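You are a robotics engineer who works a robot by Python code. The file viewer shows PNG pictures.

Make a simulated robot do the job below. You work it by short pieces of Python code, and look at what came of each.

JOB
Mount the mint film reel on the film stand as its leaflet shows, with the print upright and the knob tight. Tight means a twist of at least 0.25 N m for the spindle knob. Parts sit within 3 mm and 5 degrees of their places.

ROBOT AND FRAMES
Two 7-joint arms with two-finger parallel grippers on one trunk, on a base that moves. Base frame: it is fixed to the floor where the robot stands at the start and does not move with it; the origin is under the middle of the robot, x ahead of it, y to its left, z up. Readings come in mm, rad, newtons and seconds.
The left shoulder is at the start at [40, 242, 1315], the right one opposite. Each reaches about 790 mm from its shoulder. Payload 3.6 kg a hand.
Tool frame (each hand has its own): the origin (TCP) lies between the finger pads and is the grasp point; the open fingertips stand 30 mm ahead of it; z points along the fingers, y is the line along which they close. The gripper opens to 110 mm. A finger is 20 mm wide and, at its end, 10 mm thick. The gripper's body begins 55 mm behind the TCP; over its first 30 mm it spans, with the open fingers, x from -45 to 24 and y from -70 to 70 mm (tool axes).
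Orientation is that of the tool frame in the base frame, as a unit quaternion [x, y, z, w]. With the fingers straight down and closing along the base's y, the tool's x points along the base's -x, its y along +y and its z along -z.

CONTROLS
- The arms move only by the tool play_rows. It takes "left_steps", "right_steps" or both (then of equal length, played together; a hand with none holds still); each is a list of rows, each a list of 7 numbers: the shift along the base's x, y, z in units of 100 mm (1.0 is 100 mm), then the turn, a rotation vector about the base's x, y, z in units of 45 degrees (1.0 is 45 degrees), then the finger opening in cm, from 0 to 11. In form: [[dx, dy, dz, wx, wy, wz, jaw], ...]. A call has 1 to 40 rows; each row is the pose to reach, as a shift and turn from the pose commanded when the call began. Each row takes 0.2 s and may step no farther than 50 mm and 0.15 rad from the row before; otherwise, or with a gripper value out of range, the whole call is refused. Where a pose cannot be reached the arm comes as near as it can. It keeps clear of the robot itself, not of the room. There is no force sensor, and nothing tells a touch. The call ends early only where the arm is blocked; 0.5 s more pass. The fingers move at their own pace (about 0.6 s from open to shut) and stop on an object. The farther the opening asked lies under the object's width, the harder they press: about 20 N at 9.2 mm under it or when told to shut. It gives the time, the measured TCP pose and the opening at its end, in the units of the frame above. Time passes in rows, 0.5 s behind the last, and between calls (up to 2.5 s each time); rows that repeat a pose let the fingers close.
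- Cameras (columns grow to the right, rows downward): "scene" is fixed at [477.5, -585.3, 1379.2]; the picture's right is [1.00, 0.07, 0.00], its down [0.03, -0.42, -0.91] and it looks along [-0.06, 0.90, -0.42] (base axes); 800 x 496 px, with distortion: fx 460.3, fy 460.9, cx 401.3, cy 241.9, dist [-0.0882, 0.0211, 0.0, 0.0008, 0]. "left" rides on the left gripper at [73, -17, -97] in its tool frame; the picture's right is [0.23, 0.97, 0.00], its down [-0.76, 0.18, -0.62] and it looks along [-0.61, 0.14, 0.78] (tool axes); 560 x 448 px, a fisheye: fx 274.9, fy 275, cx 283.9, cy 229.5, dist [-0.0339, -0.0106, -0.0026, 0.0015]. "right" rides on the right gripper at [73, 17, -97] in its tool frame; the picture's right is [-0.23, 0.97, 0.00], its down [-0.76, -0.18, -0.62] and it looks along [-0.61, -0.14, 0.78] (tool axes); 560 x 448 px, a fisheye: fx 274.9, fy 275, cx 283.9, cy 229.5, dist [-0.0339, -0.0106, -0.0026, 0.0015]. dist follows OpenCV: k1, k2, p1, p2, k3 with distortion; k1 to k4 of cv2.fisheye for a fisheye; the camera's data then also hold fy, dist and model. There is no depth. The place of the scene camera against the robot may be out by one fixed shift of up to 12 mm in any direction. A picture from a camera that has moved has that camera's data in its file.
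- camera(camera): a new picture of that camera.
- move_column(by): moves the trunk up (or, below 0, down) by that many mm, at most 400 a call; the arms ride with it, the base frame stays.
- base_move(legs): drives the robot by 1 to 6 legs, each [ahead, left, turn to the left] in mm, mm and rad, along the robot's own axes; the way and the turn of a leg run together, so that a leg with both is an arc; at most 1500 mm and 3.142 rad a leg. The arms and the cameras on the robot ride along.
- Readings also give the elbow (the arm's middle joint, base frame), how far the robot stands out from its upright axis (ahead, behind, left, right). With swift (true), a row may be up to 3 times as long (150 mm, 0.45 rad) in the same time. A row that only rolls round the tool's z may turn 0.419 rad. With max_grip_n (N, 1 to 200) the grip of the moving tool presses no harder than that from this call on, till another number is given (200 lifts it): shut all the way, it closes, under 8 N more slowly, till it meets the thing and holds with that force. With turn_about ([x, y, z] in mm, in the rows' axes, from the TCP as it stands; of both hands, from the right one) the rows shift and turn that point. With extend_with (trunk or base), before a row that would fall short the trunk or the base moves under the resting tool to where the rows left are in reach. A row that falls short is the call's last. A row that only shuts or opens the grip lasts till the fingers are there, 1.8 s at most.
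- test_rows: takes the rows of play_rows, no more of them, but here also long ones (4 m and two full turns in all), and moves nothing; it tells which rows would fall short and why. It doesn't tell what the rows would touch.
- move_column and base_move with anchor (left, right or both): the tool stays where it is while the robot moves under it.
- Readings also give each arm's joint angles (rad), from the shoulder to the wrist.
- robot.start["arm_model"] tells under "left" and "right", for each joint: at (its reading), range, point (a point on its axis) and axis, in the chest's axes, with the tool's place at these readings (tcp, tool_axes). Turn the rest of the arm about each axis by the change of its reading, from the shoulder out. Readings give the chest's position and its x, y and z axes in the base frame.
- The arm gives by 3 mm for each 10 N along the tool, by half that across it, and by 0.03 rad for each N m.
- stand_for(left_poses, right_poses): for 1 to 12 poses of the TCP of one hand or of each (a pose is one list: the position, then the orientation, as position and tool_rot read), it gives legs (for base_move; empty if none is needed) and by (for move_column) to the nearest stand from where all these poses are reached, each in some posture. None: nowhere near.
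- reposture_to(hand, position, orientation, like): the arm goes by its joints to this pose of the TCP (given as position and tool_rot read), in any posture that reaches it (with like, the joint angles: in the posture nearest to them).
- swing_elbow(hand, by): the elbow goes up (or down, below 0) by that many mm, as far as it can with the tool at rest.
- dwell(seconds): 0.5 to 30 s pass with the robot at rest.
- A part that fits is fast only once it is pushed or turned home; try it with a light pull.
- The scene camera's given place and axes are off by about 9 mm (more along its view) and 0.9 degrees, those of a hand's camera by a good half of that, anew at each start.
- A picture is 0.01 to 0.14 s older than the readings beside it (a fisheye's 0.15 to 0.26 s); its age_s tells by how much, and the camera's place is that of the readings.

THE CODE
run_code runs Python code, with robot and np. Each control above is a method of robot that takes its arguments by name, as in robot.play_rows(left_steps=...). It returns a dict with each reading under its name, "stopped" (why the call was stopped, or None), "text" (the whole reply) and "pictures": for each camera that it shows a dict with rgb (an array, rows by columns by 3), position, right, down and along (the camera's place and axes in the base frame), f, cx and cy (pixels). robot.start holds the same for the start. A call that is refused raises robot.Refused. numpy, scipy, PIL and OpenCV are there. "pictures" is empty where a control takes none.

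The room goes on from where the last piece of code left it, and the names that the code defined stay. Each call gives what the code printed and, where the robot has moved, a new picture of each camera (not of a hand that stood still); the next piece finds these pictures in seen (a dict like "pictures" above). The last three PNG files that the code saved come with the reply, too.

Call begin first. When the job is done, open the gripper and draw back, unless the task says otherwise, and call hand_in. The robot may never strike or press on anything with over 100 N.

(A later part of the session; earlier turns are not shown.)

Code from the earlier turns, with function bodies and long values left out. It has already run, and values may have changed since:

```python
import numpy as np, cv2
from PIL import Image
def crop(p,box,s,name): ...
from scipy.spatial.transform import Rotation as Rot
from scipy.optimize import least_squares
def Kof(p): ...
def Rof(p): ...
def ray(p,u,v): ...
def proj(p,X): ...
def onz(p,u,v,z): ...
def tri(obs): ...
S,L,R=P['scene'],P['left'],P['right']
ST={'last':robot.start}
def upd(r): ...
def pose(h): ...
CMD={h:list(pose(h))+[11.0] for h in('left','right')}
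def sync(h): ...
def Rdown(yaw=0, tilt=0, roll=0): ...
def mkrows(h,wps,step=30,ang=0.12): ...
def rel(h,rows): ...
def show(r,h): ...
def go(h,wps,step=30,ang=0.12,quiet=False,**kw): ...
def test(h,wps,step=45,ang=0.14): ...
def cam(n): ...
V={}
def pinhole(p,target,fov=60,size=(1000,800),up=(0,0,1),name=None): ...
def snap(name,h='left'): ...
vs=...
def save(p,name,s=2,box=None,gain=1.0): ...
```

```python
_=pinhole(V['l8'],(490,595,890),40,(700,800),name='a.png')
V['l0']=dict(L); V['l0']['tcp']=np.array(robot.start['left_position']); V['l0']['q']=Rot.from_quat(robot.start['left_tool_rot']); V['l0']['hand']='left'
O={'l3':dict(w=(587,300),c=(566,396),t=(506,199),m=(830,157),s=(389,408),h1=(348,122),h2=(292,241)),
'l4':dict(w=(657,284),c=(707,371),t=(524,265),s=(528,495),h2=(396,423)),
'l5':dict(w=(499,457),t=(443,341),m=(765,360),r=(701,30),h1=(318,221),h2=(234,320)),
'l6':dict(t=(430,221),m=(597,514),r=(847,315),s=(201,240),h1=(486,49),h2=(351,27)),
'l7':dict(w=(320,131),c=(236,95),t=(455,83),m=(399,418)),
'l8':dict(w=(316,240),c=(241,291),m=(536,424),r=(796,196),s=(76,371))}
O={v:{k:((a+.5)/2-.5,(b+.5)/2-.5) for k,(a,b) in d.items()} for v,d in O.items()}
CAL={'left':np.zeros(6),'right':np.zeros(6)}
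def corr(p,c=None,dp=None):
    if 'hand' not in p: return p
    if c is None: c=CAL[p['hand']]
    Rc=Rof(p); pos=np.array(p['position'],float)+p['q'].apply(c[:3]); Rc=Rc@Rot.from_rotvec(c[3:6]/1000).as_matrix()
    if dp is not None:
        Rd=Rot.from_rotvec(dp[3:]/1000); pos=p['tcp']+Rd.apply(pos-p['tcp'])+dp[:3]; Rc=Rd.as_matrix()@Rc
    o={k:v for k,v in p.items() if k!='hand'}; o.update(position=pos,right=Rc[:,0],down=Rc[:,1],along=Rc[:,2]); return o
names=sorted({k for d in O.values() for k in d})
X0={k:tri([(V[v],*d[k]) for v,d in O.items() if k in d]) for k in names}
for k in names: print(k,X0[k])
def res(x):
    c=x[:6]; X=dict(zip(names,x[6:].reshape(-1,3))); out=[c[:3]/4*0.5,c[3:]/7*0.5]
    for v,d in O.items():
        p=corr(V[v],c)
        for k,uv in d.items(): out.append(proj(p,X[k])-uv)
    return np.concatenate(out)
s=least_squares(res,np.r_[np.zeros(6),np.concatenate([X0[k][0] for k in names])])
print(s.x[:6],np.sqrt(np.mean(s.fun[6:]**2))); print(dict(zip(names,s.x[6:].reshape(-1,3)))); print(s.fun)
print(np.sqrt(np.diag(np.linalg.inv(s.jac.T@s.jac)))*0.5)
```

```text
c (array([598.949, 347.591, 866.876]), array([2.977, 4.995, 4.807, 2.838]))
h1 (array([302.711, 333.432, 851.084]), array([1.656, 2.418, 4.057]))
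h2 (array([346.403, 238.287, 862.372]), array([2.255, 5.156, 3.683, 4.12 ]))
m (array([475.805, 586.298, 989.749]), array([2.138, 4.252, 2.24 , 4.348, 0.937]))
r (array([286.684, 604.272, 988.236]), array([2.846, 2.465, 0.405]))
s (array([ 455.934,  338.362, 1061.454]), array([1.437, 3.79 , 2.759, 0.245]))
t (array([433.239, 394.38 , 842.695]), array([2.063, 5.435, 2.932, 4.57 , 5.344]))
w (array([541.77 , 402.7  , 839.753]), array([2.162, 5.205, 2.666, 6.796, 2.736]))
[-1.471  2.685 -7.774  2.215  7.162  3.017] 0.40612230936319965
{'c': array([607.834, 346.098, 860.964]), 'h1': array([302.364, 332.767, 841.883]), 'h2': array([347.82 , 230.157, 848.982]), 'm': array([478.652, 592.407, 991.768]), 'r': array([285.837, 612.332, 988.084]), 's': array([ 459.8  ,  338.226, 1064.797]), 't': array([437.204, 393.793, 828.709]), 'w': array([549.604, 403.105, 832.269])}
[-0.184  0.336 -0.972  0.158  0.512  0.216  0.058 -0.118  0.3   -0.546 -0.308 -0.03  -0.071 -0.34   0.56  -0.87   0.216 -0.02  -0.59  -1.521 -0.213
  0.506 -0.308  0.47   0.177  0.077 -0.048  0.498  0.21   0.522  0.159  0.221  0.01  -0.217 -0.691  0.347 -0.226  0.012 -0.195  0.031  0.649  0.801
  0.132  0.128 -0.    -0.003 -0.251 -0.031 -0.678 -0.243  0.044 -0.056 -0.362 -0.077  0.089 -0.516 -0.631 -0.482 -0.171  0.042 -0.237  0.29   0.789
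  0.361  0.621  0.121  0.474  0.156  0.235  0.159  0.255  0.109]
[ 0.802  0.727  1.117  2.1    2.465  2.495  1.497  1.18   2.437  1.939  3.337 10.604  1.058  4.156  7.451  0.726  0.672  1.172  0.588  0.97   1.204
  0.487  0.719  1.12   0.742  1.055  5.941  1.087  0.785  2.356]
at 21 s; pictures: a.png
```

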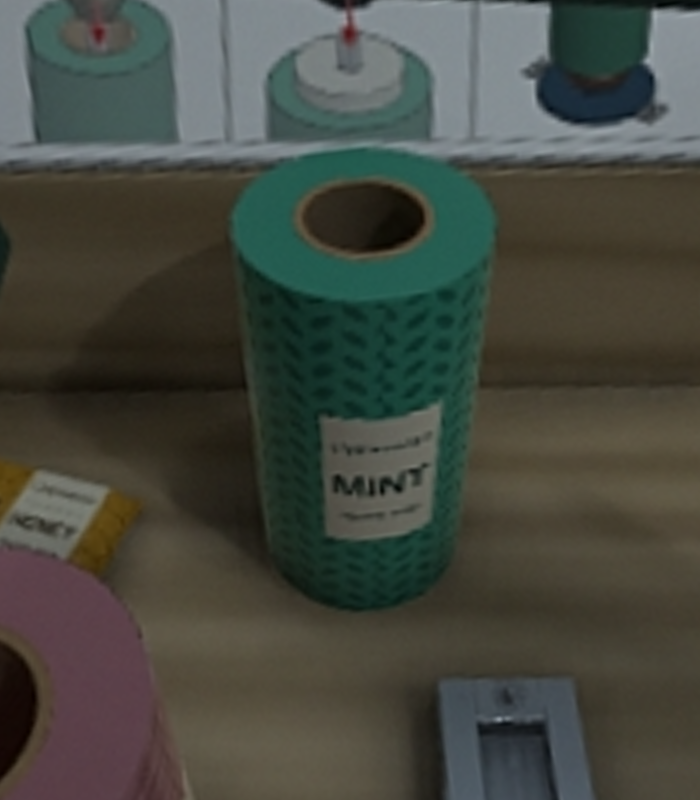

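```python
from scipy.ndimage import map_coordinates, gaussian_filter
CAL['left']=s.x[:6].copy()
GM=np.zeros((448,560),np.uint8)
cv2.fillPoly(GM,[np.array([(183,146),(160,146),(140,168),(125,172),(92,218),(60,230),(0,300),(0,448),(560,448),(560,330),(452,285),(420,222),(408,218),(390,190),(372,189),(359,215),(385,284),(146,244),(183,182)])],1)
yy,xx=np.mgrid[:448,:560]; GM[np.hypot(xx-283.9,yy-229.5)>278]=1
def circ(c,r,n=72,ax=None,a0=0,a1=360):
    t=np.radians(np.linspace(a0,a1,n,endpoint=(a1-a0)<360)); P_=np.c_[np.cos(t),np.sin(t),0*t]*r
    if ax is not None: P_=ax.apply(P_)
    return np.array(c)+P_
def overlay(p,curves,name,box=None,s=4,gain=1.3,pts=None):
    pc=corr(p); a=(255*(p['rgb']/255.)**(1/gain)).astype(np.uint8)
    uv=[proj(pc,c) for c in curves]
    if box is None:
        al=np.vstack(uv); lo=np.maximum(al.min(0)-12,0).astype(int); hi=np.minimum(al.max(0)+12,[a.shape[1],a.shape[0]]).astype(int); box=(lo[0],lo[1],hi[0],hi[1])
    if s is None: s=min(900/(box[2]-box[0]),900/(box[3]-box[1]))
    im=np.array(Image.fromarray(a).crop(box).resize((int((box[2]-box[0])*s),int((box[3]-box[1])*s)),Image.BICUBIC))
    for i,u in enumerate(uv):
        for q in u:
            cv2.circle(im,(int(round((q[0]+.5-box[0])*s-.5)),int(round((q[1]+.5-box[1])*s-.5))),1,[(255,0,0),(255,255,0),(0,255,255),(255,0,255)][i%4],-1)
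    if pts is not None:
        for q in pts: cv2.circle(im,(int(round((q[0]+.5-box[0])*s-.5)),int(round((q[1]+.5-box[1])*s-.5))),1,(0,255,0),-1)
    if name: Image.fromarray(im).save(name)
    return im
def tile(ims,name,cols=3,sz=420):
    out=[]
    for im in ims:
        f=sz/max(im.shape[:2]); t=cv2.resize(im,None,fx=f,fy=f,interpolation=cv2.INTER_AREA if f<1 else cv2.INTER_CUBIC); b=np.zeros((sz,sz,3),np.uint8); b[:t.shape[0],:t.shape[1]]=t[:sz,:sz]; out.append(b)
    while len(out)%cols: out.append(np.zeros((sz,sz,3),np.uint8))
    Image.fromarray(np.vstack([np.hstack(out[i:i+cols]) for i in range(0,len(out),cols)])).save(name)
X=dict(zip(names,s.x[6:].reshape(-1,3)))
vv=['l0','l2','l3','l4','l5','l6','l7','l8']
tile([overlay(V[v],[circ(X['m'],38),circ(X['m'],19),circ(X['m'],17)],None,s=5) for v in vv],'a.png',4,360)
tile([overlay(V[v],[circ(X['w'],25),circ(X['w'],5.5,20),circ([459.8,338.2,832],47),circ([459.8,338.2,842],22),circ(X['c'],13,30),circ(X['c']-[0,0,26],25)],None,s=5) for v in vv],'b.png',3,520)
```

```text
at 21 s; pictures: a.png, b.png
```

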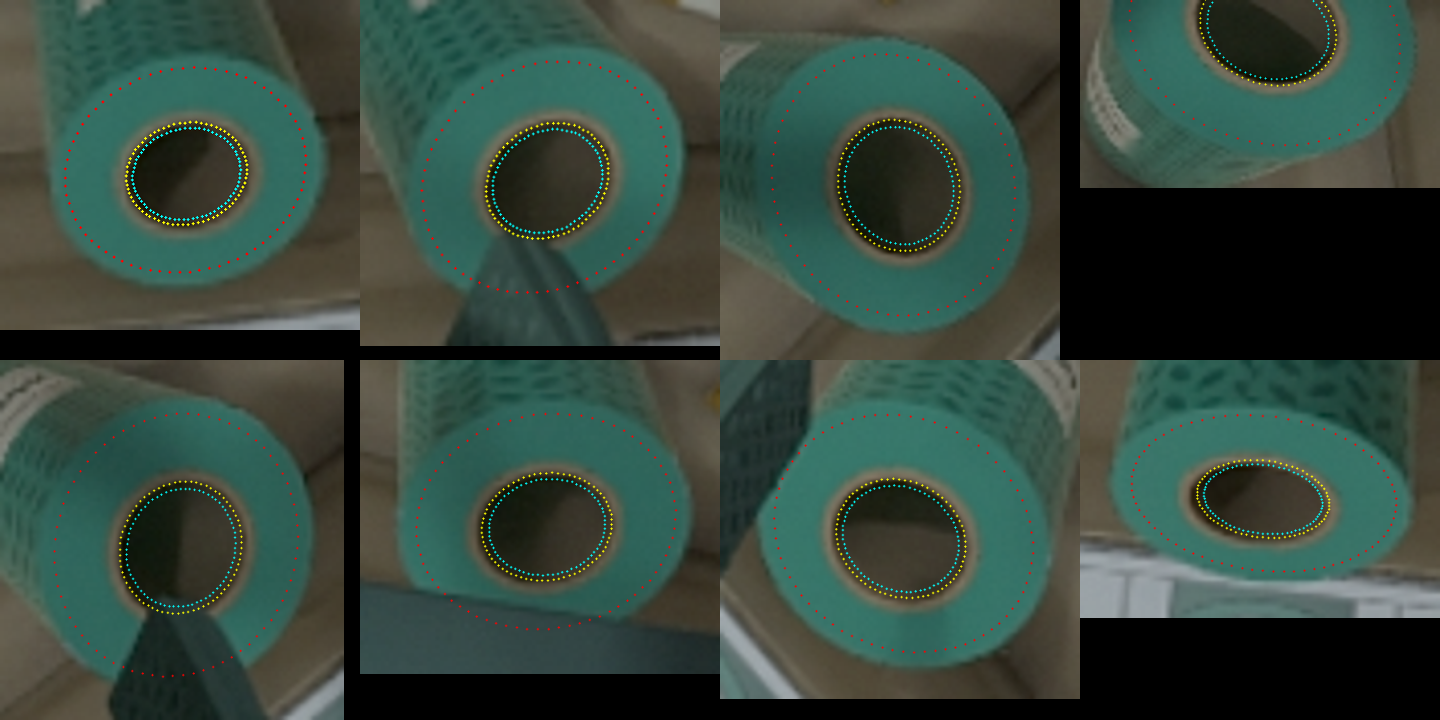

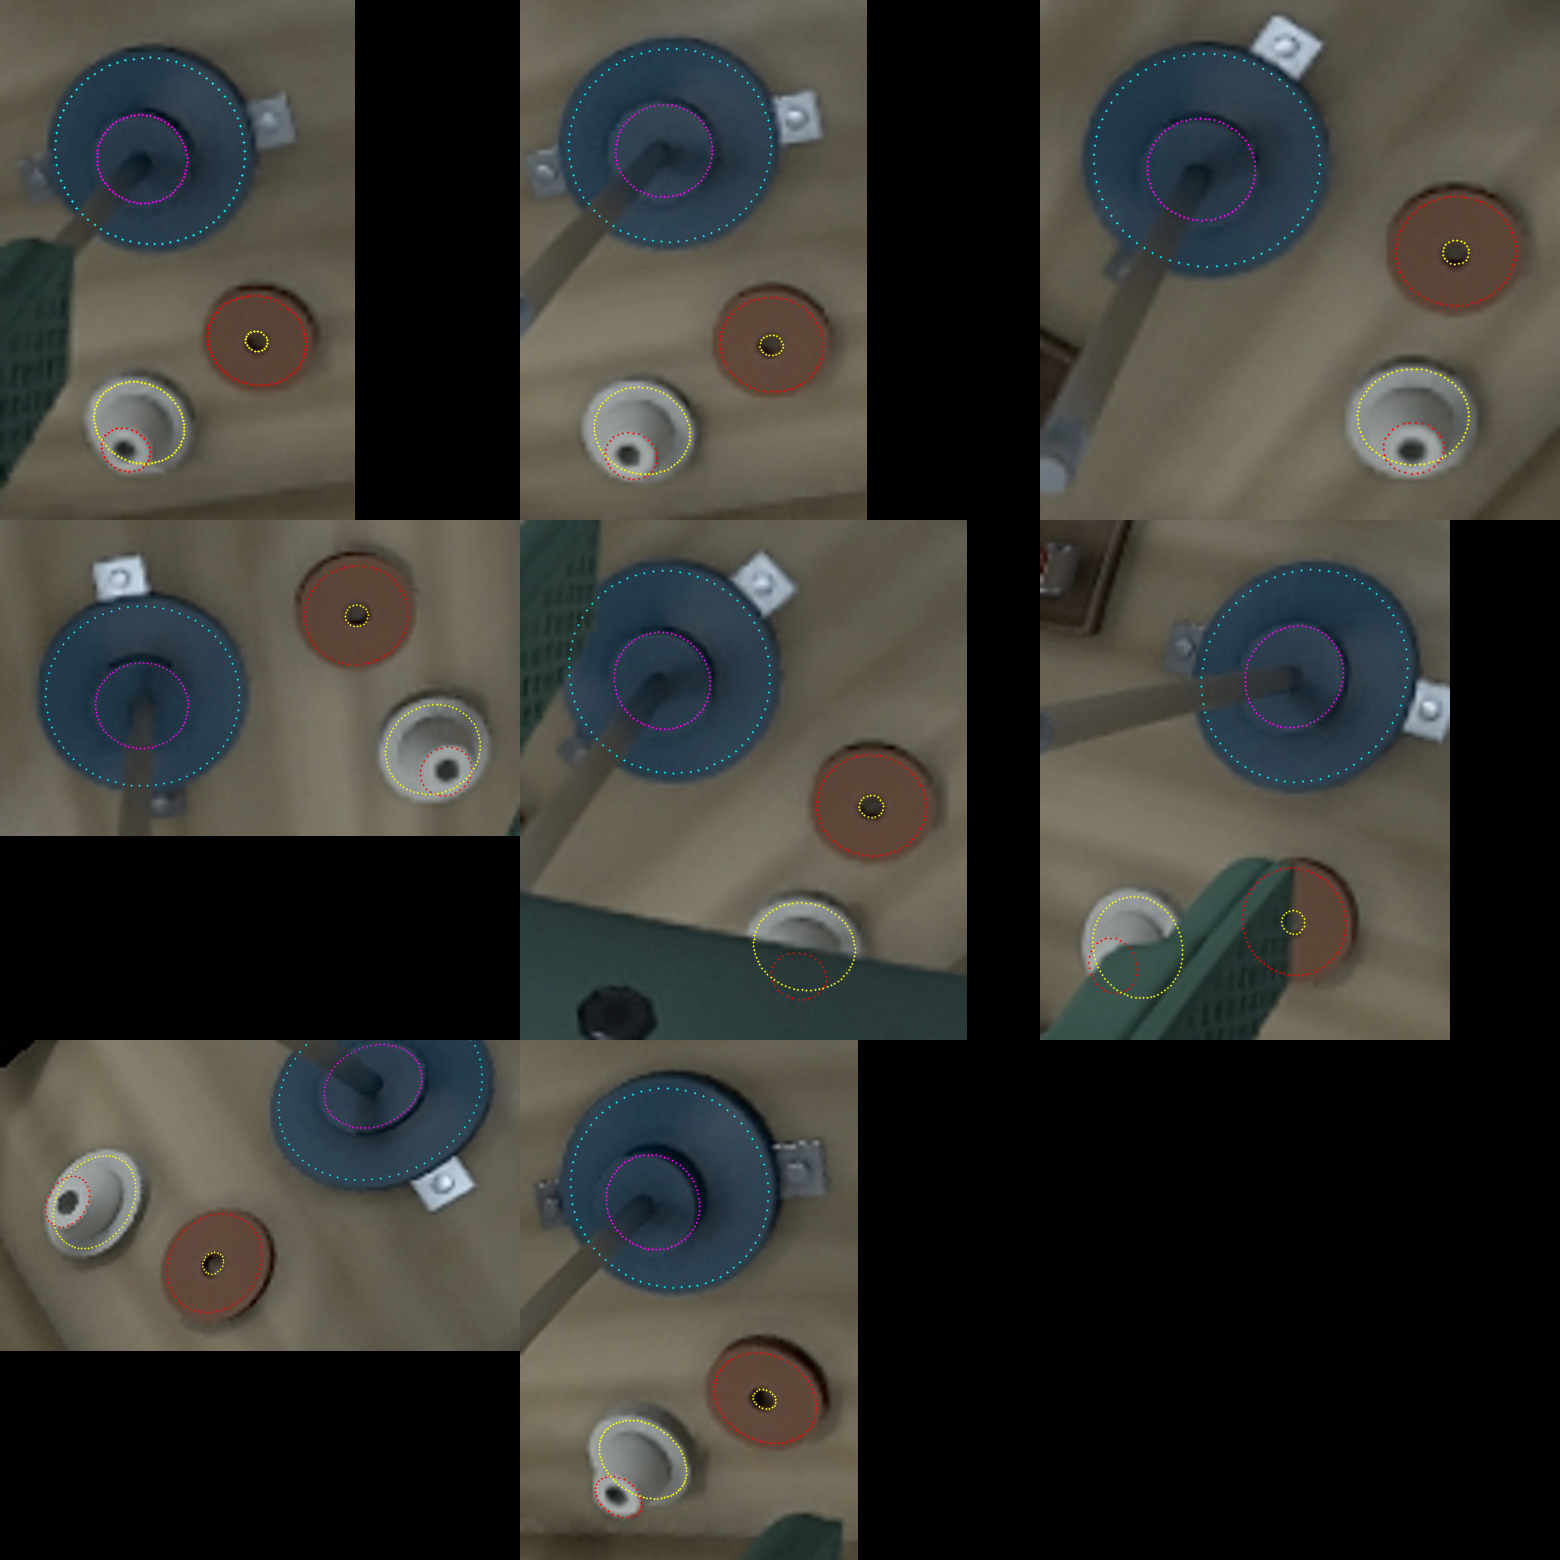

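```python
def edges(p,c,r,w=2.5,n=60,sign=0,ax=None,mask=True,thr=4,a0=0,a1=360,chan=None,dp=None):
    pc=corr(p,None,dp); img=p['rgb'].astype(float)
    if chan is not None: img=(img@np.array(chan,float))[...,None]
    img=gaussian_filter(img,(0.6,0.6,0))
    A=circ(c,r,n,ax,a0,a1); B=circ(c,r+0.05,n,ax,a0,a1); T=circ(c,r,n,ax,a0+.5,a1+.5)
    u=proj(pc,A); t=proj(pc,T)-u; nn=np.c_[t[:,1],-t[:,0]]; nn/=np.linalg.norm(nn,axis=1)[:,None]
    nn*=np.sign(np.sum(nn*(proj(pc,B)-u),1))[:,None]
    ss=np.arange(-w-.5,w+.51,0.25); out=[]
    H,W=img.shape[:2]
    for i in range(n):
        q=u[i]+ss[:,None]*nn[i]
        if q[:,0].min()<1 or q[:,1].min()<1 or q[:,0].max()>W-2 or q[:,1].max()>H-2: continue
        if mask is not False and W==560:
            M=GM if mask is True else mask
            if M[q[:,1].astype(int),q[:,0].astype(int)].any(): continue
        pr=np.stack([map_coordinates(img[...,k],[q[:,1],q[:,0]],order=1) for k in range(img.shape[2])],1)
        g=(pr[4:]-pr[:-4]); gm=np.linalg.norm(g,axis=1) if sign==0 else sign*g.sum(1)/np.sqrt(g.shape[1]); sm=ss[2:-2]
        j=np.argmax(gm)
        if j==0 or j==len(gm)-1 or gm[j]<thr: continue
        lo,hi=max(j-3,0),min(j+4,len(gm)); ww=np.maximum(gm[lo:hi]-0.6*gm[j],0); d=(ww*sm[lo:hi]).sum()/ww.sum()
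        out.append(u[i]+d*nn[i])
    return np.array(out).reshape(-1,2)
def rays(p,uv):
    uv=np.asarray(uv,float).reshape(-1,2)
    if p['model']=='fisheye':
        x=(uv[:,0]-p['cx'])/p['f']; y=(uv[:,1]-p['cy'])/p['fy']; td=np.hypot(x,y); k=p['dist']; t=td.copy()
        for _ in range(20): t=td/(1+k[0]*t**2+k[1]*t**4+k[2]*t**6+k[3]*t**8)
        return np.c_[np.sin(t)*x/td,np.sin(t)*y/td,np.cos(t)]
    xy=cv2.undistortPoints(uv[:,None,:],Kof(p),np.array(p['dist'],float))[:,0]; d=np.c_[xy,np.ones(len(xy))]; return d/np.linalg.norm(d,axis=1)[:,None]
def cres(pc,dc,c,r,nrm=(0,0,1)):
    # px distance of rays (camera frame) to a circle
    nrm=np.array(nrm,float); o=np.array(pc['position']); d=dc@Rof(pc).T
    t=((c-o)@nrm)/(d@nrm); Q=o+d*t[:,None]; e=Q-c; rr=np.linalg.norm(e,axis=1); e/=rr[:,None]
    tg=np.cross(nrm,e); N=np.cross(tg,d); N/=np.linalg.norm(N,axis=1)[:,None]
    return (rr-r)*np.abs(np.sum(N*e,1))/np.abs(t)*pc['f']
# circles: name -> (centre key, z key, r, sign, chan)
par=dict(mx=478.6,my=592.4,mz=991.8,mro=43,mri=20,rx=285.8,ry=612.3,rz=988,rro=43,rri=20,wx=549.6,wy=403.1,wz=832.3,wr=27,wh=6,sx=459.8,sy=338.2,sz=832,sr=50,cx=607.8,cy=346.1,cz=861,ch=6.3,fz=835,fr=28)
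CI={'mo':('mx','my','mz','mro',-1,(-1,1.5,0)),'mi':('mx','my','mz','mri',1,None),'ro':('rx','ry','rz','rro',-1,(1,-1,1)),'ri':('rx','ry','rz','rri',1,None),
'wo':('wx','wy','wz','wr',-1,(2,-2,0)),'wh':('wx','wy','wz','wh',1,None),'so':('sx','sy','sz','sr',-1,(-1,0,1)),'ch':('cx','cy','cz','ch',1,None),'fo':('cx','cy','fz','fr',-1,None)}
def jointfit(vv,par,CI,hand='left',w=2.5,sp=0.3,sr=1.0,fitcal=True,DP=None):
    keys=list(par); E={}
    for v in vv:
        for k,(a,b,c,r,sg,chn) in CI.items():
            e=edges(V[v],[par[a],par[b],par[c]],par[r],w,48 if par[r]>10 else 16,sg,chan=chn,dp=None if DP is None else DP.get(v))
            if len(e)>5: E[v,k]=(e,rays(V[v],e))
    def f(x):
        c=x[:6]; dps=x[6:6+6*len(vv)].reshape(-1,6); pr=dict(zip(keys,x[6+6*len(vv):]))
        out=[c[:3]/4*.5,c[3:]/7*.5,(dps[:,:3]/sp).ravel()*.8,(dps[:,3:]/sr).ravel()*.8]
        pcs={v:corr(V[v],c,dps[i]) for i,v in enumerate(vv)}
        for (v,k),(e,dc) in E.items():
            a,b,cc,r=CI[k][:4]; z=cres(pcs[v],dc,np.array([pr[a],pr[b],pr[cc]]),pr[r]); out.append(np.sign(z)*np.sqrt(0.25*np.log1p(z*z/0.25)))
        out.append((x[6+6*len(vv):]-np.array([par[k] for k in keys]))*0.01)
        return np.concatenate(out)
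    s=least_squares(f,np.r_[CAL[hand],np.concatenate([np.zeros(6) if DP is None else DP.get(v,np.zeros(6)) for v in vv]),[par[k] for k in keys]],max_nfev=25)
    CAL[hand]=s.x[:6].copy(); DP=dict(zip(vv,s.x[6:6+6*len(vv)].reshape(-1,6)))
    print('cal',CAL[hand],'rms',np.sqrt(np.mean(s.fun**2)))
    return dict(zip(keys,s.x[6+6*len(vv):])),DP,E
DP=None
for w in (3,2,1.5):
    par,DP,E=jointfit(vv,par,CI,w=w,DP=DP)
print({k:round(v,1) for k,v in par.items()})
for v in vv: print(v,DP[v])
```

```text
cal [-2.403  3.02  -5.593  4.06   6.926  4.523] rms 0.22804328000875373
cal [-2.379  3.011 -5.655  4.034  7.017  4.459] rms 0.22354318137163895
cal [-2.402  2.995 -5.641  4.074  7.097  4.411] rms 0.21793996920108036
{'mx': np.float64(478.5), 'my': np.float64(592.1), 'mz': np.float64(991.5), 'mro': np.float64(42.7), 'mri': np.float64(19.7), 'rx': np.float64(286.2), 'ry': np.float64(611.4), 'rz': np.float64(990.3), 'rro': np.float64(42.9), 'rri': np.float64(20.0), 'wx': np.float64(549.4), 'wy': np.float64(403.5), 'wz': np.float64(830.1), 'wr': np.float64(28.8), 'wh': np.float64(6.2), 'sx': np.float64(459.7), 'sy': np.float64(338.2), 'sz': np.float64(828.5), 'sr': np.float64(51.6), 'cx': np.float64(609.2), 'cy': np.float64(345.1), 'cz': np.float64(856.5), 'ch': np.float64(5.9), 'fz': np.float64(832.4), 'fr': np.float64(28.9)}
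l0 [ 0.256 -0.266 -0.08  -0.538  0.014 -1.005]
l2 [ 0.165 -0.038 -0.189  0.545 -0.656  0.98 ]
l3 [-0.324  0.248 -0.171  0.905  0.877  0.655]
l4 [ 0.006 -0.373  0.07  -1.195 -0.02  -0.431]
l5 [-0.045  0.017  0.08  -0.219 -0.146 -0.176]
l6 [-0.152  0.131  0.393  0.445  0.196  0.495]
l7 [ 0.181 -0.085  0.309 -0.811 -0.833 -0.579]
l8 [-0.087  0.367 -0.412  0.436  0.58   0.312]
at 21 s; pictures: none, as the robot has not moved
```

```python
def T(obs): return tri([(corr(V[v]) if isinstance(v,str) else corr(v),u,w) for v,u,w in obs])
def h2(U,W): return ((U+.5)/2-.5,(W+.5)/2-.5)
for k in names: print(k,T([(v,*d[k]) for v,d in O.items() if k in d]))
sp=T([(v,*d['s']) for v,d in O.items() if 's' in d])[0]
# scene camera
def s4(U,W): return (320+(U+.5)/4-.5,160+(W+.5)/4-.5)
XS=[((478.5,592.1,991.5),s4(470,122)),((286.2,611.4,990.3),s4(186,112)),((549.4,403.5,830.1),s4(584,479)),((609.2,345.1,856.5),s4(698,491)),(sp,s4(436,149)),((459.7,338.2,840),s4(434,514))]
def scal(p,c):
    o=dict(p); Rc=Rof(p)@Rot.from_rotvec(c[3:]/1000).as_matrix(); o.update(position=np.array(p['position'])+c[:3],right=Rc[:,0],down=Rc[:,1],along=Rc[:,2]); return o
ss=least_squares(lambda c:np.r_[np.concatenate([proj(scal(S,c),a)-b for a,b in XS]),c[:3]/8*.4,c[3:]/12*.4],np.zeros(6)); CS=ss.x; print(CS,ss.fun)
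Sc=scal(S,CS)
print('lever top',T([(Sc,502,157),('l8',*h2(18,587))]))
print('lever grip bottom',T([(Sc,506,190),('l8',*h2(24,500))]))
print('knob',T([(Sc,519,430),('l0',58,170),('l2',56,152)]))
print('cone2',T([('l0',130+865/3,20+200/3),('l8',*h2(902,167))]))
for uv in [(448,25),(445,180),(330,12),(200,25),(300,198),(200,211)]: print(uv,onz(corr(V['l0']),*uv,821))
# gripper body in tool frame
pc=corr(V['l2']); 
for uv in [(62,288),(90,237),(465,345),(445,292),(33,365),(487,400)]:
    o,d=ray(pc,*uv); o=V['l2']['q'].inv().apply(o-V['l2']['tcp']); d=V['l2']['q'].inv().apply(d); print(uv,[ (o+d*(x-o[0])/d[0]).round(1) for x in (12,24)])
crop(S,(205,0,335,155),6,'a.png')
```

```text
c (array([607.586, 346.369, 859.042]), array([1.188, 0.968, 1.6  , 0.806]))
h1 (array([301.099, 331.373, 833.86 ]), array([0.451, 0.298, 0.154]))
h2 (array([347.406, 229.074, 844.039]), array([3.328, 0.968, 2.209, 0.738]))
m (array([478.463, 592.178, 990.364]), array([1.045, 1.047, 0.344, 0.797, 0.366]))
r (array([286.455, 611.913, 987.983]), array([0.366, 0.355, 0.16 ]))
s (array([ 459.793,  338.877, 1063.178]), array([1.224, 0.259, 0.881, 0.22 ]))
t (array([437.519, 393.241, 822.198]), array([0.84 , 0.353, 0.173, 0.207, 0.461]))
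w (array([549.383, 403.367, 830.35 ]), array([0.476, 0.992, 0.882, 0.459, 1.154]))
[ -6.154  11.188   6.887   0.783 -10.324  13.907] [ 0.074  0.032  0.235  0.23  -0.116 -0.284 -0.357 -0.178  0.258 -0.408 -0.11   0.61  -0.308  0.559  0.344  0.026 -0.344  0.464]
lever top (array([ 595.606,  270.333, 1166.977]), array([0.898, 0.898]))
lever grip bottom (array([ 603.02 ,  245.717, 1108.305]), array([1.944, 1.944]))
knob (array([601.239, -69.863, 839.049]), array([2.883, 2.533, 1.074]))
cone2 (array([253.155, 741.48 , 843.818]), array([0.27, 0.27]))
(448, 25) [ 78.774 777.156 821.   ]
(445, 180) [433.699 925.261 821.   ]
(330, 12) [169.246 537.754 821.   ]
(200, 25) [241.667 310.408 821.   ]
(300, 198) [578.36  586.495 821.   ]
(200, 211) [664.752 362.149 821.   ]
(62, 288) [array([ 12. , -62.1, -70. ]), array([ 24. , -52.2, -76.8])]
(90, 237) [array([ 12. , -63.2, -48.4]), array([ 24. , -53.1, -59.5])]
(465, 345) [array([ 12. ,  64.4, -72.4]), array([ 24. ,  48.4, -78.6])]
(445, 292) [array([ 12. ,  65.3, -47.5]), array([ 24. ,  49.2, -58.8])]
(33, 365) [array([ 12. , -60.7, -95.5]), array([ 24. , -51.1, -97. ])]
(487, 400) [array([ 12. ,  67.3, -95.8]), array([ 24. ,  50.7, -97.3])]
at 21 s; pictures: a.png
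```

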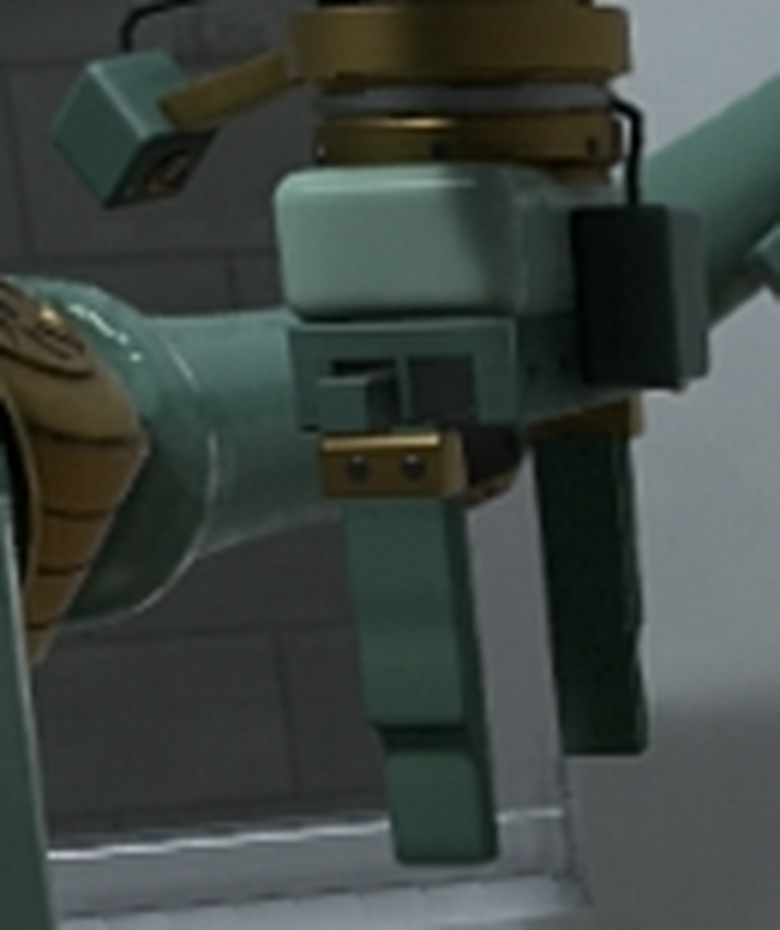

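```python
go('left',[((350,470,1250),Rdown(0,20))])
r=upd(robot.move_column(by=-100)); print(r['text']); sync('left'); sync('right')
QW=Rdown(-25,50,180)
print(QW.as_matrix())
def corner(q): # offset from TCP to lowest fingertip corner
    c=[q.apply([x,0,30]) for x in (-10,10)]; return min(c,key=lambda v:v[2])
W=np.array([549.4,403.5,821.])
pw=W+[0,0,1.5]-corner(QW); print(pw)
for rl in (1,-1):
    test('left',[((400,440,1180),Rdown(-10,30,rl*60)),((420,440,1180),Rdown(-20,40,rl*120)),((440,440,1160),Rdown(-25,50,rl*179.9)),(pw+[-30,14,120],QW),(pw,QW)])
```

```text
left pos [ 348.5  470.5 1251. ] err [-1.5  0.5  1. ] rot err deg [ 0.338 -0.036  0.06 ] grip 110.2 J [ 1.503  1.709 -1.049  2.091  2.267 -1.929  1.023] elbow [24.2, 555.2, 1328.8] stopped None
clock: 24.8
left_position: [347.6, 470.3, 1151.2]
left_tool_rot: [0.0, 0.985, 0.0, 0.174]
left_grip_width: 110.2
left_joint angles: [0.812, 2.053, -0.553, 2.15, 2.279, -1.412, 0.712]
left_elbow: [1.4, 525.4, 1330.6]
right_position: [282.4, 37.1, 1184.9]
right_tool_rot: [0.0, 1.0, 0.0, 0.0]
right_grip_width: 110.0
right_joint angles: [2.241, 0.115, -1.497, 1.937, -1.583, 1.812, -1.888]
right_elbow: [329.2, -249.0, 1379.2]
trunk travel left (down, up): [-329.0, 434.0]
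robot x, y, heading: [-0.4, 0.6, -0.002]
stands out: [402.0, 271.0, 597.0, 309.0]
chest position: [43.3, -0.7, 1217.0]
chest axes: [[0.9926, -0.0001, -0.1217], [0.0001, 1.0, -0.0001], [0.1217, 0.0001, 0.9926]]
[[ 0.583 -0.423  0.694]
 [-0.272 -0.906 -0.324]
 [ 0.766  0.    -0.643]]
[534.397 410.496 849.444]
left hand would fall short: row 34, 35 (row 34: joint 1, 5 at its end (1 is at the shoulder); short by 27.0 mm and 0.0 rad; another posture of the arm reaches the last pose; with extend_with the robot looks for a place from which the rows are in reach)
left hand would fall short: row 29, 30 (row 29: joint 1 at its end (1 is at the shoulder); short by 27.0 mm and 0.0 rad; another posture of the arm reaches the last pose; with extend_with the robot looks for a place from which the rows are in reach)
at 25 s; pictures: scene, right, left
```

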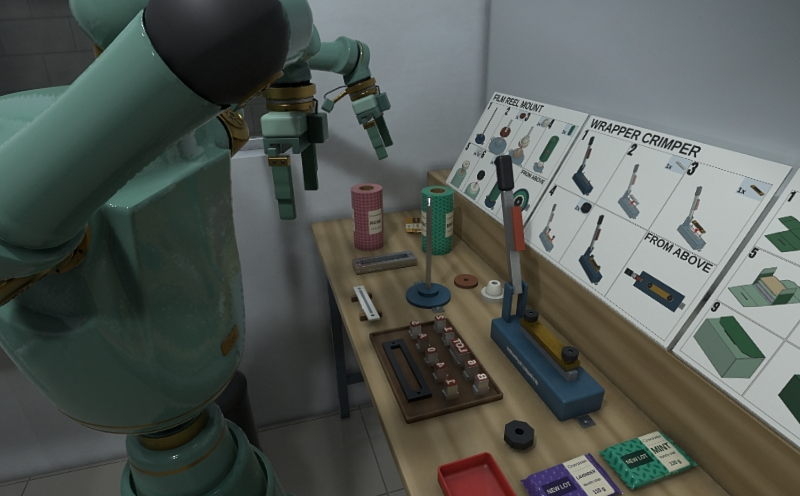

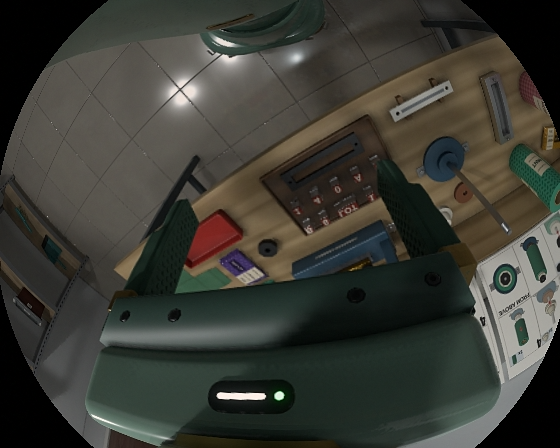

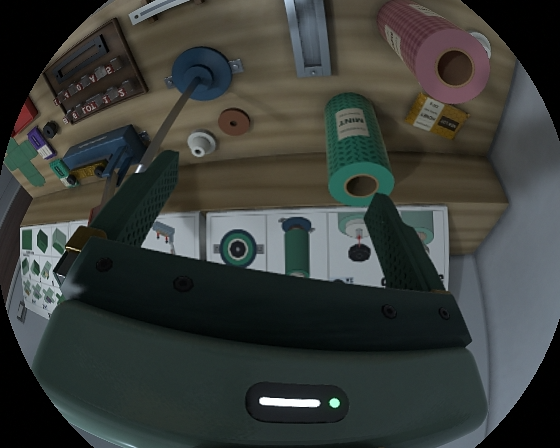

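```python
AM=robot.start['arm_model']
def chest(r=None):
    r=r or ST['last']; A=np.array(r['chest axes'],float).T; U,_,Vt=np.linalg.svd(A); return np.array(r['chest position'],float),U@Vt
def fk(h,J,ch=None):
    m=AM[h]; cp,cR=ch or chest(); Rm=np.eye(3); t=np.zeros(3); pts=[]; axs=[]
    for i in range(7):
        a=np.array(m['axis'][i]); a=a/np.linalg.norm(a); p=np.array(m['point'][i])
        pts.append(cp+cR@(Rm@p+t)); axs.append(cR@Rm@a)
        Ri=Rot.from_rotvec(a*(J[i]-m['at'][i])).as_matrix(); t=Rm@(p-Ri@p)+t; Rm=Rm@Ri
    return cp+cR@(Rm@np.array(m['tcp'])+t),Rot.from_matrix(cR@Rm@np.array(m['tool_axes']).T),np.array(pts),np.array(axs)
for h in('left','right'):
    J=ST['last'][h+'_joint angles']; p,q,pts,axs=fk(h,J); print(p,pose(h)[0],np.degrees((q*pose(h)[1].inv()).as_rotvec())); print(pts, ST['last'][h+'_elbow'])
def ik(h,p,q,J0,ch=None,it=60,margin=0.03):
    rg=np.array(AM[h]['range']); J=np.array(J0,float)
    for _ in range(it):
        pp,qq,pts,axs=fk(h,J,ch); e=np.r_[(p-pp)/300,(q*qq.inv()).as_rotvec()]
        if np.linalg.norm(e)<2e-4: return J,True
        Jm=np.vstack([np.cross(axs,pp-pts).T/300,axs.T])
        d=Jm.T@np.linalg.solve(Jm@Jm.T+1e-3*np.eye(6),e); d*=min(1,0.4/np.abs(d).max())
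        J=np.clip(J+d,rg[:,0]+margin,rg[:,1]-margin)
    return J,False
def sols(h,p,q,n=60,ch=None):
    rg=np.array(AM[h]['range']); rs=np.random.RandomState(0); out=[]
    for _ in range(n):
        J,ok=ik(h,np.array(p,float),q,rs.uniform(rg[:,0],rg[:,1]),ch)
        if ok: out.append(J)
    out.sort(key=lambda J:(np.sign(J[5]),fk(h,J,ch)[2][3][2]))
    return out
def showsols(h,p,q,n=60,ch=None):
    rg=np.array(AM[h]['range']); o=sols(h,p,q,n,ch)
    for J in o:
        pts=fk(h,J,ch)[2]; print(J.round(2),'elbow',pts[3].round(),'wrist',pts[5].round(),'margin',np.minimum(J-rg[:,0],rg[:,1]-J).min().round(2))
    return o
_=showsols('left',pw,QW)
```

```text
[ 347.736  469.145 1152.762] [ 347.6  470.3 1151.2] [ 0.092 -0.059  0.081]
[[  62.708  172.698 1214.906]
 [  62.712  240.698 1214.9  ]
 [  35.119  323.664 1248.386]
 [  -1.608  524.26  1331.855]
 [  94.71   523.859 1339.558]
 [ 282.459  468.766 1331.204]
 [ 301.344  468.834 1279.561]] [1.4, 525.4, 1330.6]
[ 281.385   35.886 1184.982] [ 282.4   37.1 1184.9] [ 0.029 -0.074  0.037]
[[  62.663 -174.702 1214.844]
 [  62.655 -242.702 1214.851]
 [ 142.063 -253.501 1263.353]
 [ 328.892 -249.694 1379.973]
 [ 329.717 -153.479 1388.867]
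 [ 281.169   35.748 1374.989]
 [ 281.207   35.757 1320.001]] [329.2, -249.0, 1379.2]
[ 0.47  0.07  0.72  1.51  1.15 -1.74  2.54] elbow [189. 281. 931.] wrist [402. 472. 972.] margin 0.46
[ 0.97 -0.21  1.43  1.51  0.66 -2.    2.08] elbow [ 298.  205. 1011.] wrist [402. 472. 972.] margin 0.19
[ 0.25  0.89 -0.24  1.51  1.52 -0.78  2.79] elbow [ 117.  478. 1017.] wrist [402. 472. 972.] margin 0.21
[ 1.02 -0.21  1.51  1.51  0.59 -2.    2.02] elbow [ 308.  203. 1023.] wrist [402. 472. 972.] margin 0.19
[ 1.11 -0.21  1.62  1.51  0.49 -1.98  1.92] elbow [ 322.  203. 1042.] wrist [402. 472. 972.] margin 0.19
[ 1.15 -0.21  1.67  1.51  0.44 -1.97  1.88] elbow [ 327.  204. 1051.] wrist [402. 472. 972.] margin 0.19
[ 0.5   1.13 -0.77  1.51  1.65 -0.44  2.79] elbow [ 138.  514. 1081.] wrist [402. 472. 972.] margin 0.22
[ 0.54  1.15 -0.83  1.51  1.66 -0.41  2.78] elbow [ 141.  516. 1088.] wrist [402. 472. 972.] margin 0.22
[ 1.38 -0.15  1.98  1.51  0.13 -1.85  1.58] elbow [ 356.  220. 1107.] wrist [402. 472. 972.] margin 0.25
[ 0.72  1.2  -1.1   1.51  1.74 -0.3   2.74] elbow [ 152.  521. 1108.] wrist [402. 472. 972.] margin 0.26
[ 1.27  1.22 -1.83  1.51  2.52 -0.08  2.05] elbow [ 183.  523. 1153.] wrist [402. 472. 972.] margin 0.34
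[ 1.32  1.21 -1.91  1.51  2.83 -0.07  1.75] elbow [ 186.  523. 1157.] wrist [402. 472. 972.] margin 0.03
[ 1.32  1.21 -1.91  1.51  2.83 -0.07  1.75] elbow [ 186.  523. 1157.] wrist [402. 472. 972.] margin 0.03
[ 1.58 -0.03  2.27  1.51 -0.18 -1.67  1.29] elbow [ 371.  255. 1161.] wrist [402. 472. 972.] margin 0.29
[ 1.4   1.2  -2.02  1.51 -2.83 -0.07  1.17] elbow [ 192.  522. 1163.] wrist [402. 472. 972.] margin 0.03
[ 1.59 -0.01  2.3   1.51 -0.21 -1.65  1.26] elbow [ 372.  259. 1165.] wrist [402. 472. 972.] margin 0.27
[ 1.5   1.18 -2.15  1.51 -2.26 -0.1   0.65] elbow [ 199.  520. 1172.] wrist [402. 472. 972.] margin 0.41
[ 1.65  0.05  2.39  1.51 -0.32 -1.57  1.16] elbow [ 372.  275. 1182.] wrist [402. 472. 972.] margin 0.17
[ 1.61  1.14 -2.32  1.51 -1.9  -0.16  0.38] elbow [ 209.  516. 1183.] wrist [402. 472. 972.] margin 0.25
[ 1.63  1.13 -2.36  1.51 -1.84 -0.17  0.34] elbow [ 212.  515. 1185.] wrist [402. 472. 972.] margin 0.21
[ 1.63  1.13 -2.36  1.51 -1.84 -0.17  0.34] elbow [ 212.  515. 1185.] wrist [402. 472. 972.] margin 0.21
[ 0.37  0.21  0.53  1.51 -2.83  1.58 -1.45] elbow [160. 320. 928.] wrist [403. 472. 972.] margin 0.03
[ 0.37  0.21  0.53  1.51 -2.83  1.58 -1.45] elbow [160. 320. 928.] wrist [403. 472. 972.] margin 0.03
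[ 0.33  0.27  0.46  1.51 -2.74  1.5  -1.37] elbow [150. 338. 930.] wrist [403. 472. 972.] margin 0.12
[ 0.33  0.28  0.46  1.51 -2.74  1.5  -1.37] elbow [149. 338. 930.] wrist [403. 472. 972.] margin 0.12
[ 0.29  0.35  0.37  1.51 -2.64  1.41 -1.27] elbow [139. 358. 935.] wrist [403. 472. 972.] margin 0.22
[ 0.69 -0.12  1.06  1.51  2.83  1.93 -2.04] elbow [244. 230. 960.] wrist [403. 472. 972.] margin 0.03
[ 0.69 -0.12  1.06  1.51  2.83  1.93 -2.04] elbow [244. 230. 960.] wrist [403. 472. 972.] margin 0.03
[ 0.69 -0.12  1.06  1.51  2.83  1.93 -2.04] elbow [244. 230. 960.] wrist [403. 472. 972.] margin 0.03
[ 0.75 -0.14  1.14  1.51  2.75  1.96 -2.12] elbow [257. 222. 970.] wrist [403. 472. 972.] margin 0.12
[ 1.04 -0.21  1.53  1.51  2.4   1.99 -2.45] elbow [ 310.  203. 1026.] wrist [403. 472. 972.] margin 0.19
[ 0.44  1.1  -0.67  1.51 -1.77  0.49 -0.6 ] elbow [ 134.  510. 1072.] wrist [402. 472. 972.] margin 1.01
[ 0.54  1.15 -0.84  1.51 -1.68  0.41 -0.57] elbow [ 141.  516. 1088.] wrist [402. 472. 972.] margin 1.01
[ 0.84  1.21 -1.26  1.51 -1.46  0.24 -0.57] elbow [ 159.  523. 1119.] wrist [403. 472. 972.] margin 1.01
[ 1.06  1.22 -1.56  1.51 -1.23  0.15 -0.67] elbow [ 171.  524. 1137.] wrist [403. 472. 972.] margin 1.01
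[ 1.16  1.22 -1.7   1.51 -1.03  0.11 -0.81] elbow [ 176.  524. 1145.] wrist [403. 472. 972.] margin 0.87
[ 1.22  1.22 -1.77  1.51 -0.88  0.09 -0.94] elbow [ 179.  524. 1149.] wrist [403. 472. 972.] margin 0.8
[ 1.44  1.19 -2.07  1.51  0.55  0.08 -2.27] elbow [ 194.  521. 1167.] wrist [403. 472. 972.] margin 0.49
[ 1.54  1.17 -2.21  1.51  0.99  0.12 -2.68] elbow [ 203.  518. 1176.] wrist [403. 472. 972.] margin 0.32
at 25 s; pictures: none, as the robot has not moved
```

```python
SP=np.array([459.8,338.5,1063.5])
ptop=np.array([SP[0],SP[1],1075.])-corner(QW); pbot=np.array([SP[0],SP[1],842.])-corner(QW)
def ikelbow(h,p,q,J0,el,ch=None):
    J,ok=ik(h,np.array(p,float),q,J0,ch); rg=np.array(AM[h]['range'])
    for _ in range(80):
        pp,qq,pts,axs=fk(h,J,ch); Jm=np.vstack([np.cross(axs,pp-pts).T/300,axs.T]); nv=np.linalg.svd(Jm)[2][-1]
        de=(np.cross(axs[:3],pts[3]-pts[:3]).T@nv[:3]); a=de@(np.array(el)-pts[3])/(de@de+1e3); a=np.clip(a*.5,-.1,.1)
        if abs(a)<1e-3: break
        J2,ok2=ik(h,np.array(p,float),q,J+nv*a,ch)
        if not ok2: break
        J=J2
    return J,ok
J=np.array([0.3,0.7,0,1.5,-2.2,1.0,-0.9])
for nm,p in [('pick',pw),('above',pw+[0,0,240]),('top',ptop),('bot',pbot),('high',np.array([480,430,1200.]))]:
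    for el in [(110,470,1010),(110,520,1090)]:
        J1,ok=ikelbow('left',p,QW,J,el); pts=fk('left',J1)[2]; print(nm,ok,J1.round(2),pts[3].round(),pts[5].round())
```

```text
pick True [ 0.24  0.84 -0.18  1.51 -2.08  0.83 -0.79] [ 115.  471. 1009.] [403. 472. 972.]
pick True [ 0.49  1.12 -0.75  1.51 -1.73  0.45 -0.58] [ 137.  513. 1080.] [403. 472. 972.]
above True [ 0.53  0.86  0.15  1.84 -2.48  1.7  -0.75] [ 169.  479. 1041.] [ 403.  472. 1212.]
above True [ 0.5   1.12 -0.05  1.84 -2.17  1.35 -0.53] [ 140.  521. 1099.] [ 403.  472. 1212.]
top True [ 0.29  0.82  0.35  2.29 -2.57  1.87 -0.57] [ 124.  475. 1016.] [ 313.  407. 1224.]
top True [ 0.12  1.1   0.33  2.29 -2.31  1.48 -0.29] [  90.  523. 1081.] [ 313.  407. 1224.]
bot True [-0.17  0.91 -0.04  2.   -2.4   0.77 -0.33] [  36.  486. 1022.] [313. 407. 991.]
bot True [ 0.04  1.26 -0.49  2.   -2.56  0.42  0.31] [  79.  534. 1106.] [313. 407. 991.]
high True [ 0.71  0.94  0.3   1.91 -2.56  2.14 -0.87] [ 185.  498. 1083.] [ 348.  492. 1322.]
high True [ 0.61  1.14  0.23  1.91 -2.25  1.82 -0.66] [ 146.  527. 1118.] [ 348.  492. 1322.]
at 25 s; pictures: none, as the robot has not moved
```

```python
go('left',[((370,480,1260),Rdown(0,30))])
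pt=np.array([450,470,1250.])
J1,ok=ikelbow('left',pt,QW,[0.61,1.14,0.23,1.91,-2.25,1.82,-0.66],(140,520,1110)); print(J1,ok)
def repost(h,p,q,like):
    r=upd(robot.reposture_to(hand=h,position=list(map(float,p)),orientation=list(map(float,q.as_quat())),like=list(map(float,like))))
    CMD[h][0]=np.array(p,float); CMD[h][1]=q; show(r,h); return r
r=repost('left',pt,QW,J1); print(r['text'])
test('left',[((500,425,1100),QW),(pw+[0,0,100],QW),(pw,QW),(pw+[0,0,240],QW),(ptop,QW),(pbot,QW)])
```

```text
left pos [ 369.9  477.9 1259.8] err [-0.1 -2.1 -0.2] rot err deg [ 0.221 -0.018  0.059] grip 110.2 J [ 0.763  2.091 -0.267  1.974  2.447 -1.504  0.67 ] elbow [-2.3, 515.5, 1350.4] stopped None
[ 0.744  1.134  0.336  1.812 -2.382  2.153 -0.896] True
left pos [ 449.2  470.7 1251. ] err [-0.8  0.7  1. ] rot err deg [ 0.033 -0.041  0.047] grip 110.2 J [ 0.754  1.869 -0.333  1.815 -1.293  1.143 -0.66 ] elbow [41.4, 544.2, 1293.1] stopped None
clock: 30.7
left_position: [449.2, 470.7, 1251.0]
left_tool_rot: [0.885, -0.196, 0.413, 0.091]
left_grip_width: 110.2
left_joint angles: [0.754, 1.869, -0.333, 1.815, -1.293, 1.143, -0.66]
left_elbow: [41.4, 544.2, 1293.1]
right_position: [281.6, 38.1, 1183.8]
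right_tool_rot: [0.0, 1.0, 0.0, 0.0]
right_grip_width: 110.0
right_joint angles: [2.246, 0.113, -1.494, 1.934, -1.58, 1.815, -1.888]
right_elbow: [330.0, -246.5, 1379.9]
trunk travel left (down, up): [-329.0, 434.0]
robot x, y, heading: [-0.4, 0.6, -0.002]
stands out: [503.0, 271.0, 612.0, 309.0]
chest position: [45.5, 1.0, 1215.6]
chest axes: [[0.9923, 0.0, -0.1239], [0.0, 1.0, -0.0002], [0.1239, 0.0002, 0.9923]]
every row is in reach
at 31 s; pictures: scene, left
```

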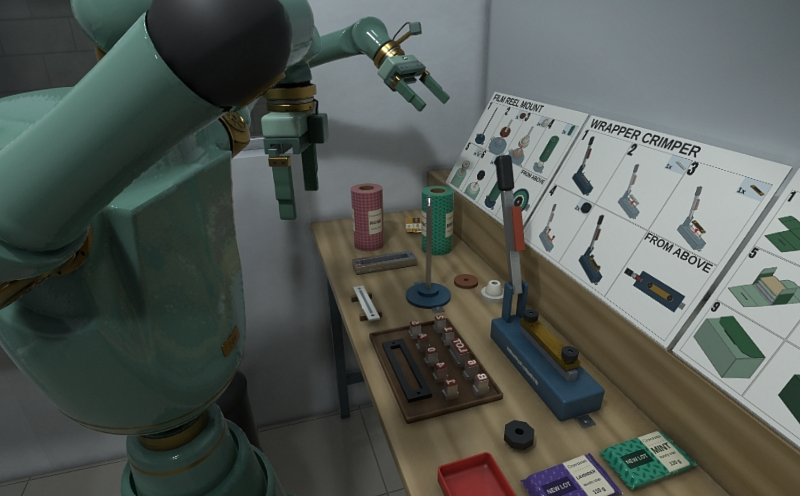

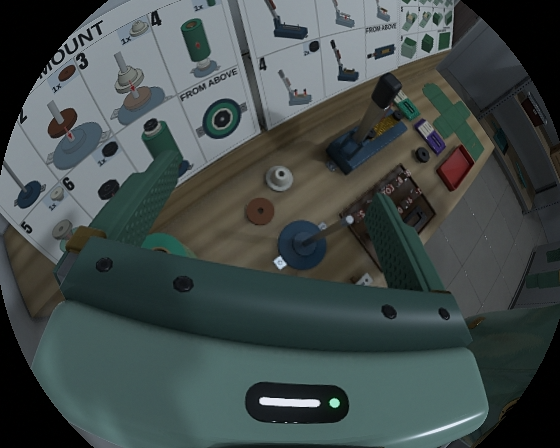

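```python
r=upd(robot.swing_elbow(hand='left',by=-170)); show(r,'left'); snap('l9')
test('left',[((500,425,1100),QW),(pw+[0,0,100],QW),(pw,QW),(pw+[0,0,240],QW),(ptop,QW),(pbot,QW)])
go('left',[(ptop+[0,0,60],QW)]); upd(robot.dwell(seconds=.5)); snap('l10')
go('left',[(ptop+[0,0,15],QW)]); upd(robot.dwell(seconds=.5)); snap('l11')
tile([overlay(V[v],[circ(SP,4,20),circ(SP-[0,0,20],6,20),circ([459.7,338.2,829],51.6),circ([549.4,403.5,830.1],28.8)],None,s=5) for v in ('l9','l10','l11')],'a.png',2,700)
```

```text
left pos [ 449.   469.4 1247.9] err [-1.  -0.6 -2.1] rot err deg [ 0.001  0.072 -0.112] grip 110.2 J [ 2.442  1.623 -1.714  1.805 -1.738  1.548 -0.641] elbow [78.1, 556.1, 1209.0] stopped None
every row is in reach
left pos [ 443.9  345.2 1163.4] err [-0.897 -0.296  1.456] rot err deg [ 0.054 -0.202  0.183] grip 110.2 J [ 2.267  1.637 -1.796  2.278 -1.913  1.173 -0.049] elbow [75.8, 553.5, 1197.9] stopped None
left pos [ 443.3  344.9 1118. ] err [-1.497 -0.596  1.056] rot err deg [-0.124 -0.269 -0.002] grip 110.2 J [ 2.168  1.677 -1.864  2.309 -1.977  1.021 -0.002] elbow [65.2, 554.1, 1191.8] stopped None
at 37 s; pictures: scene, left, a.png
```

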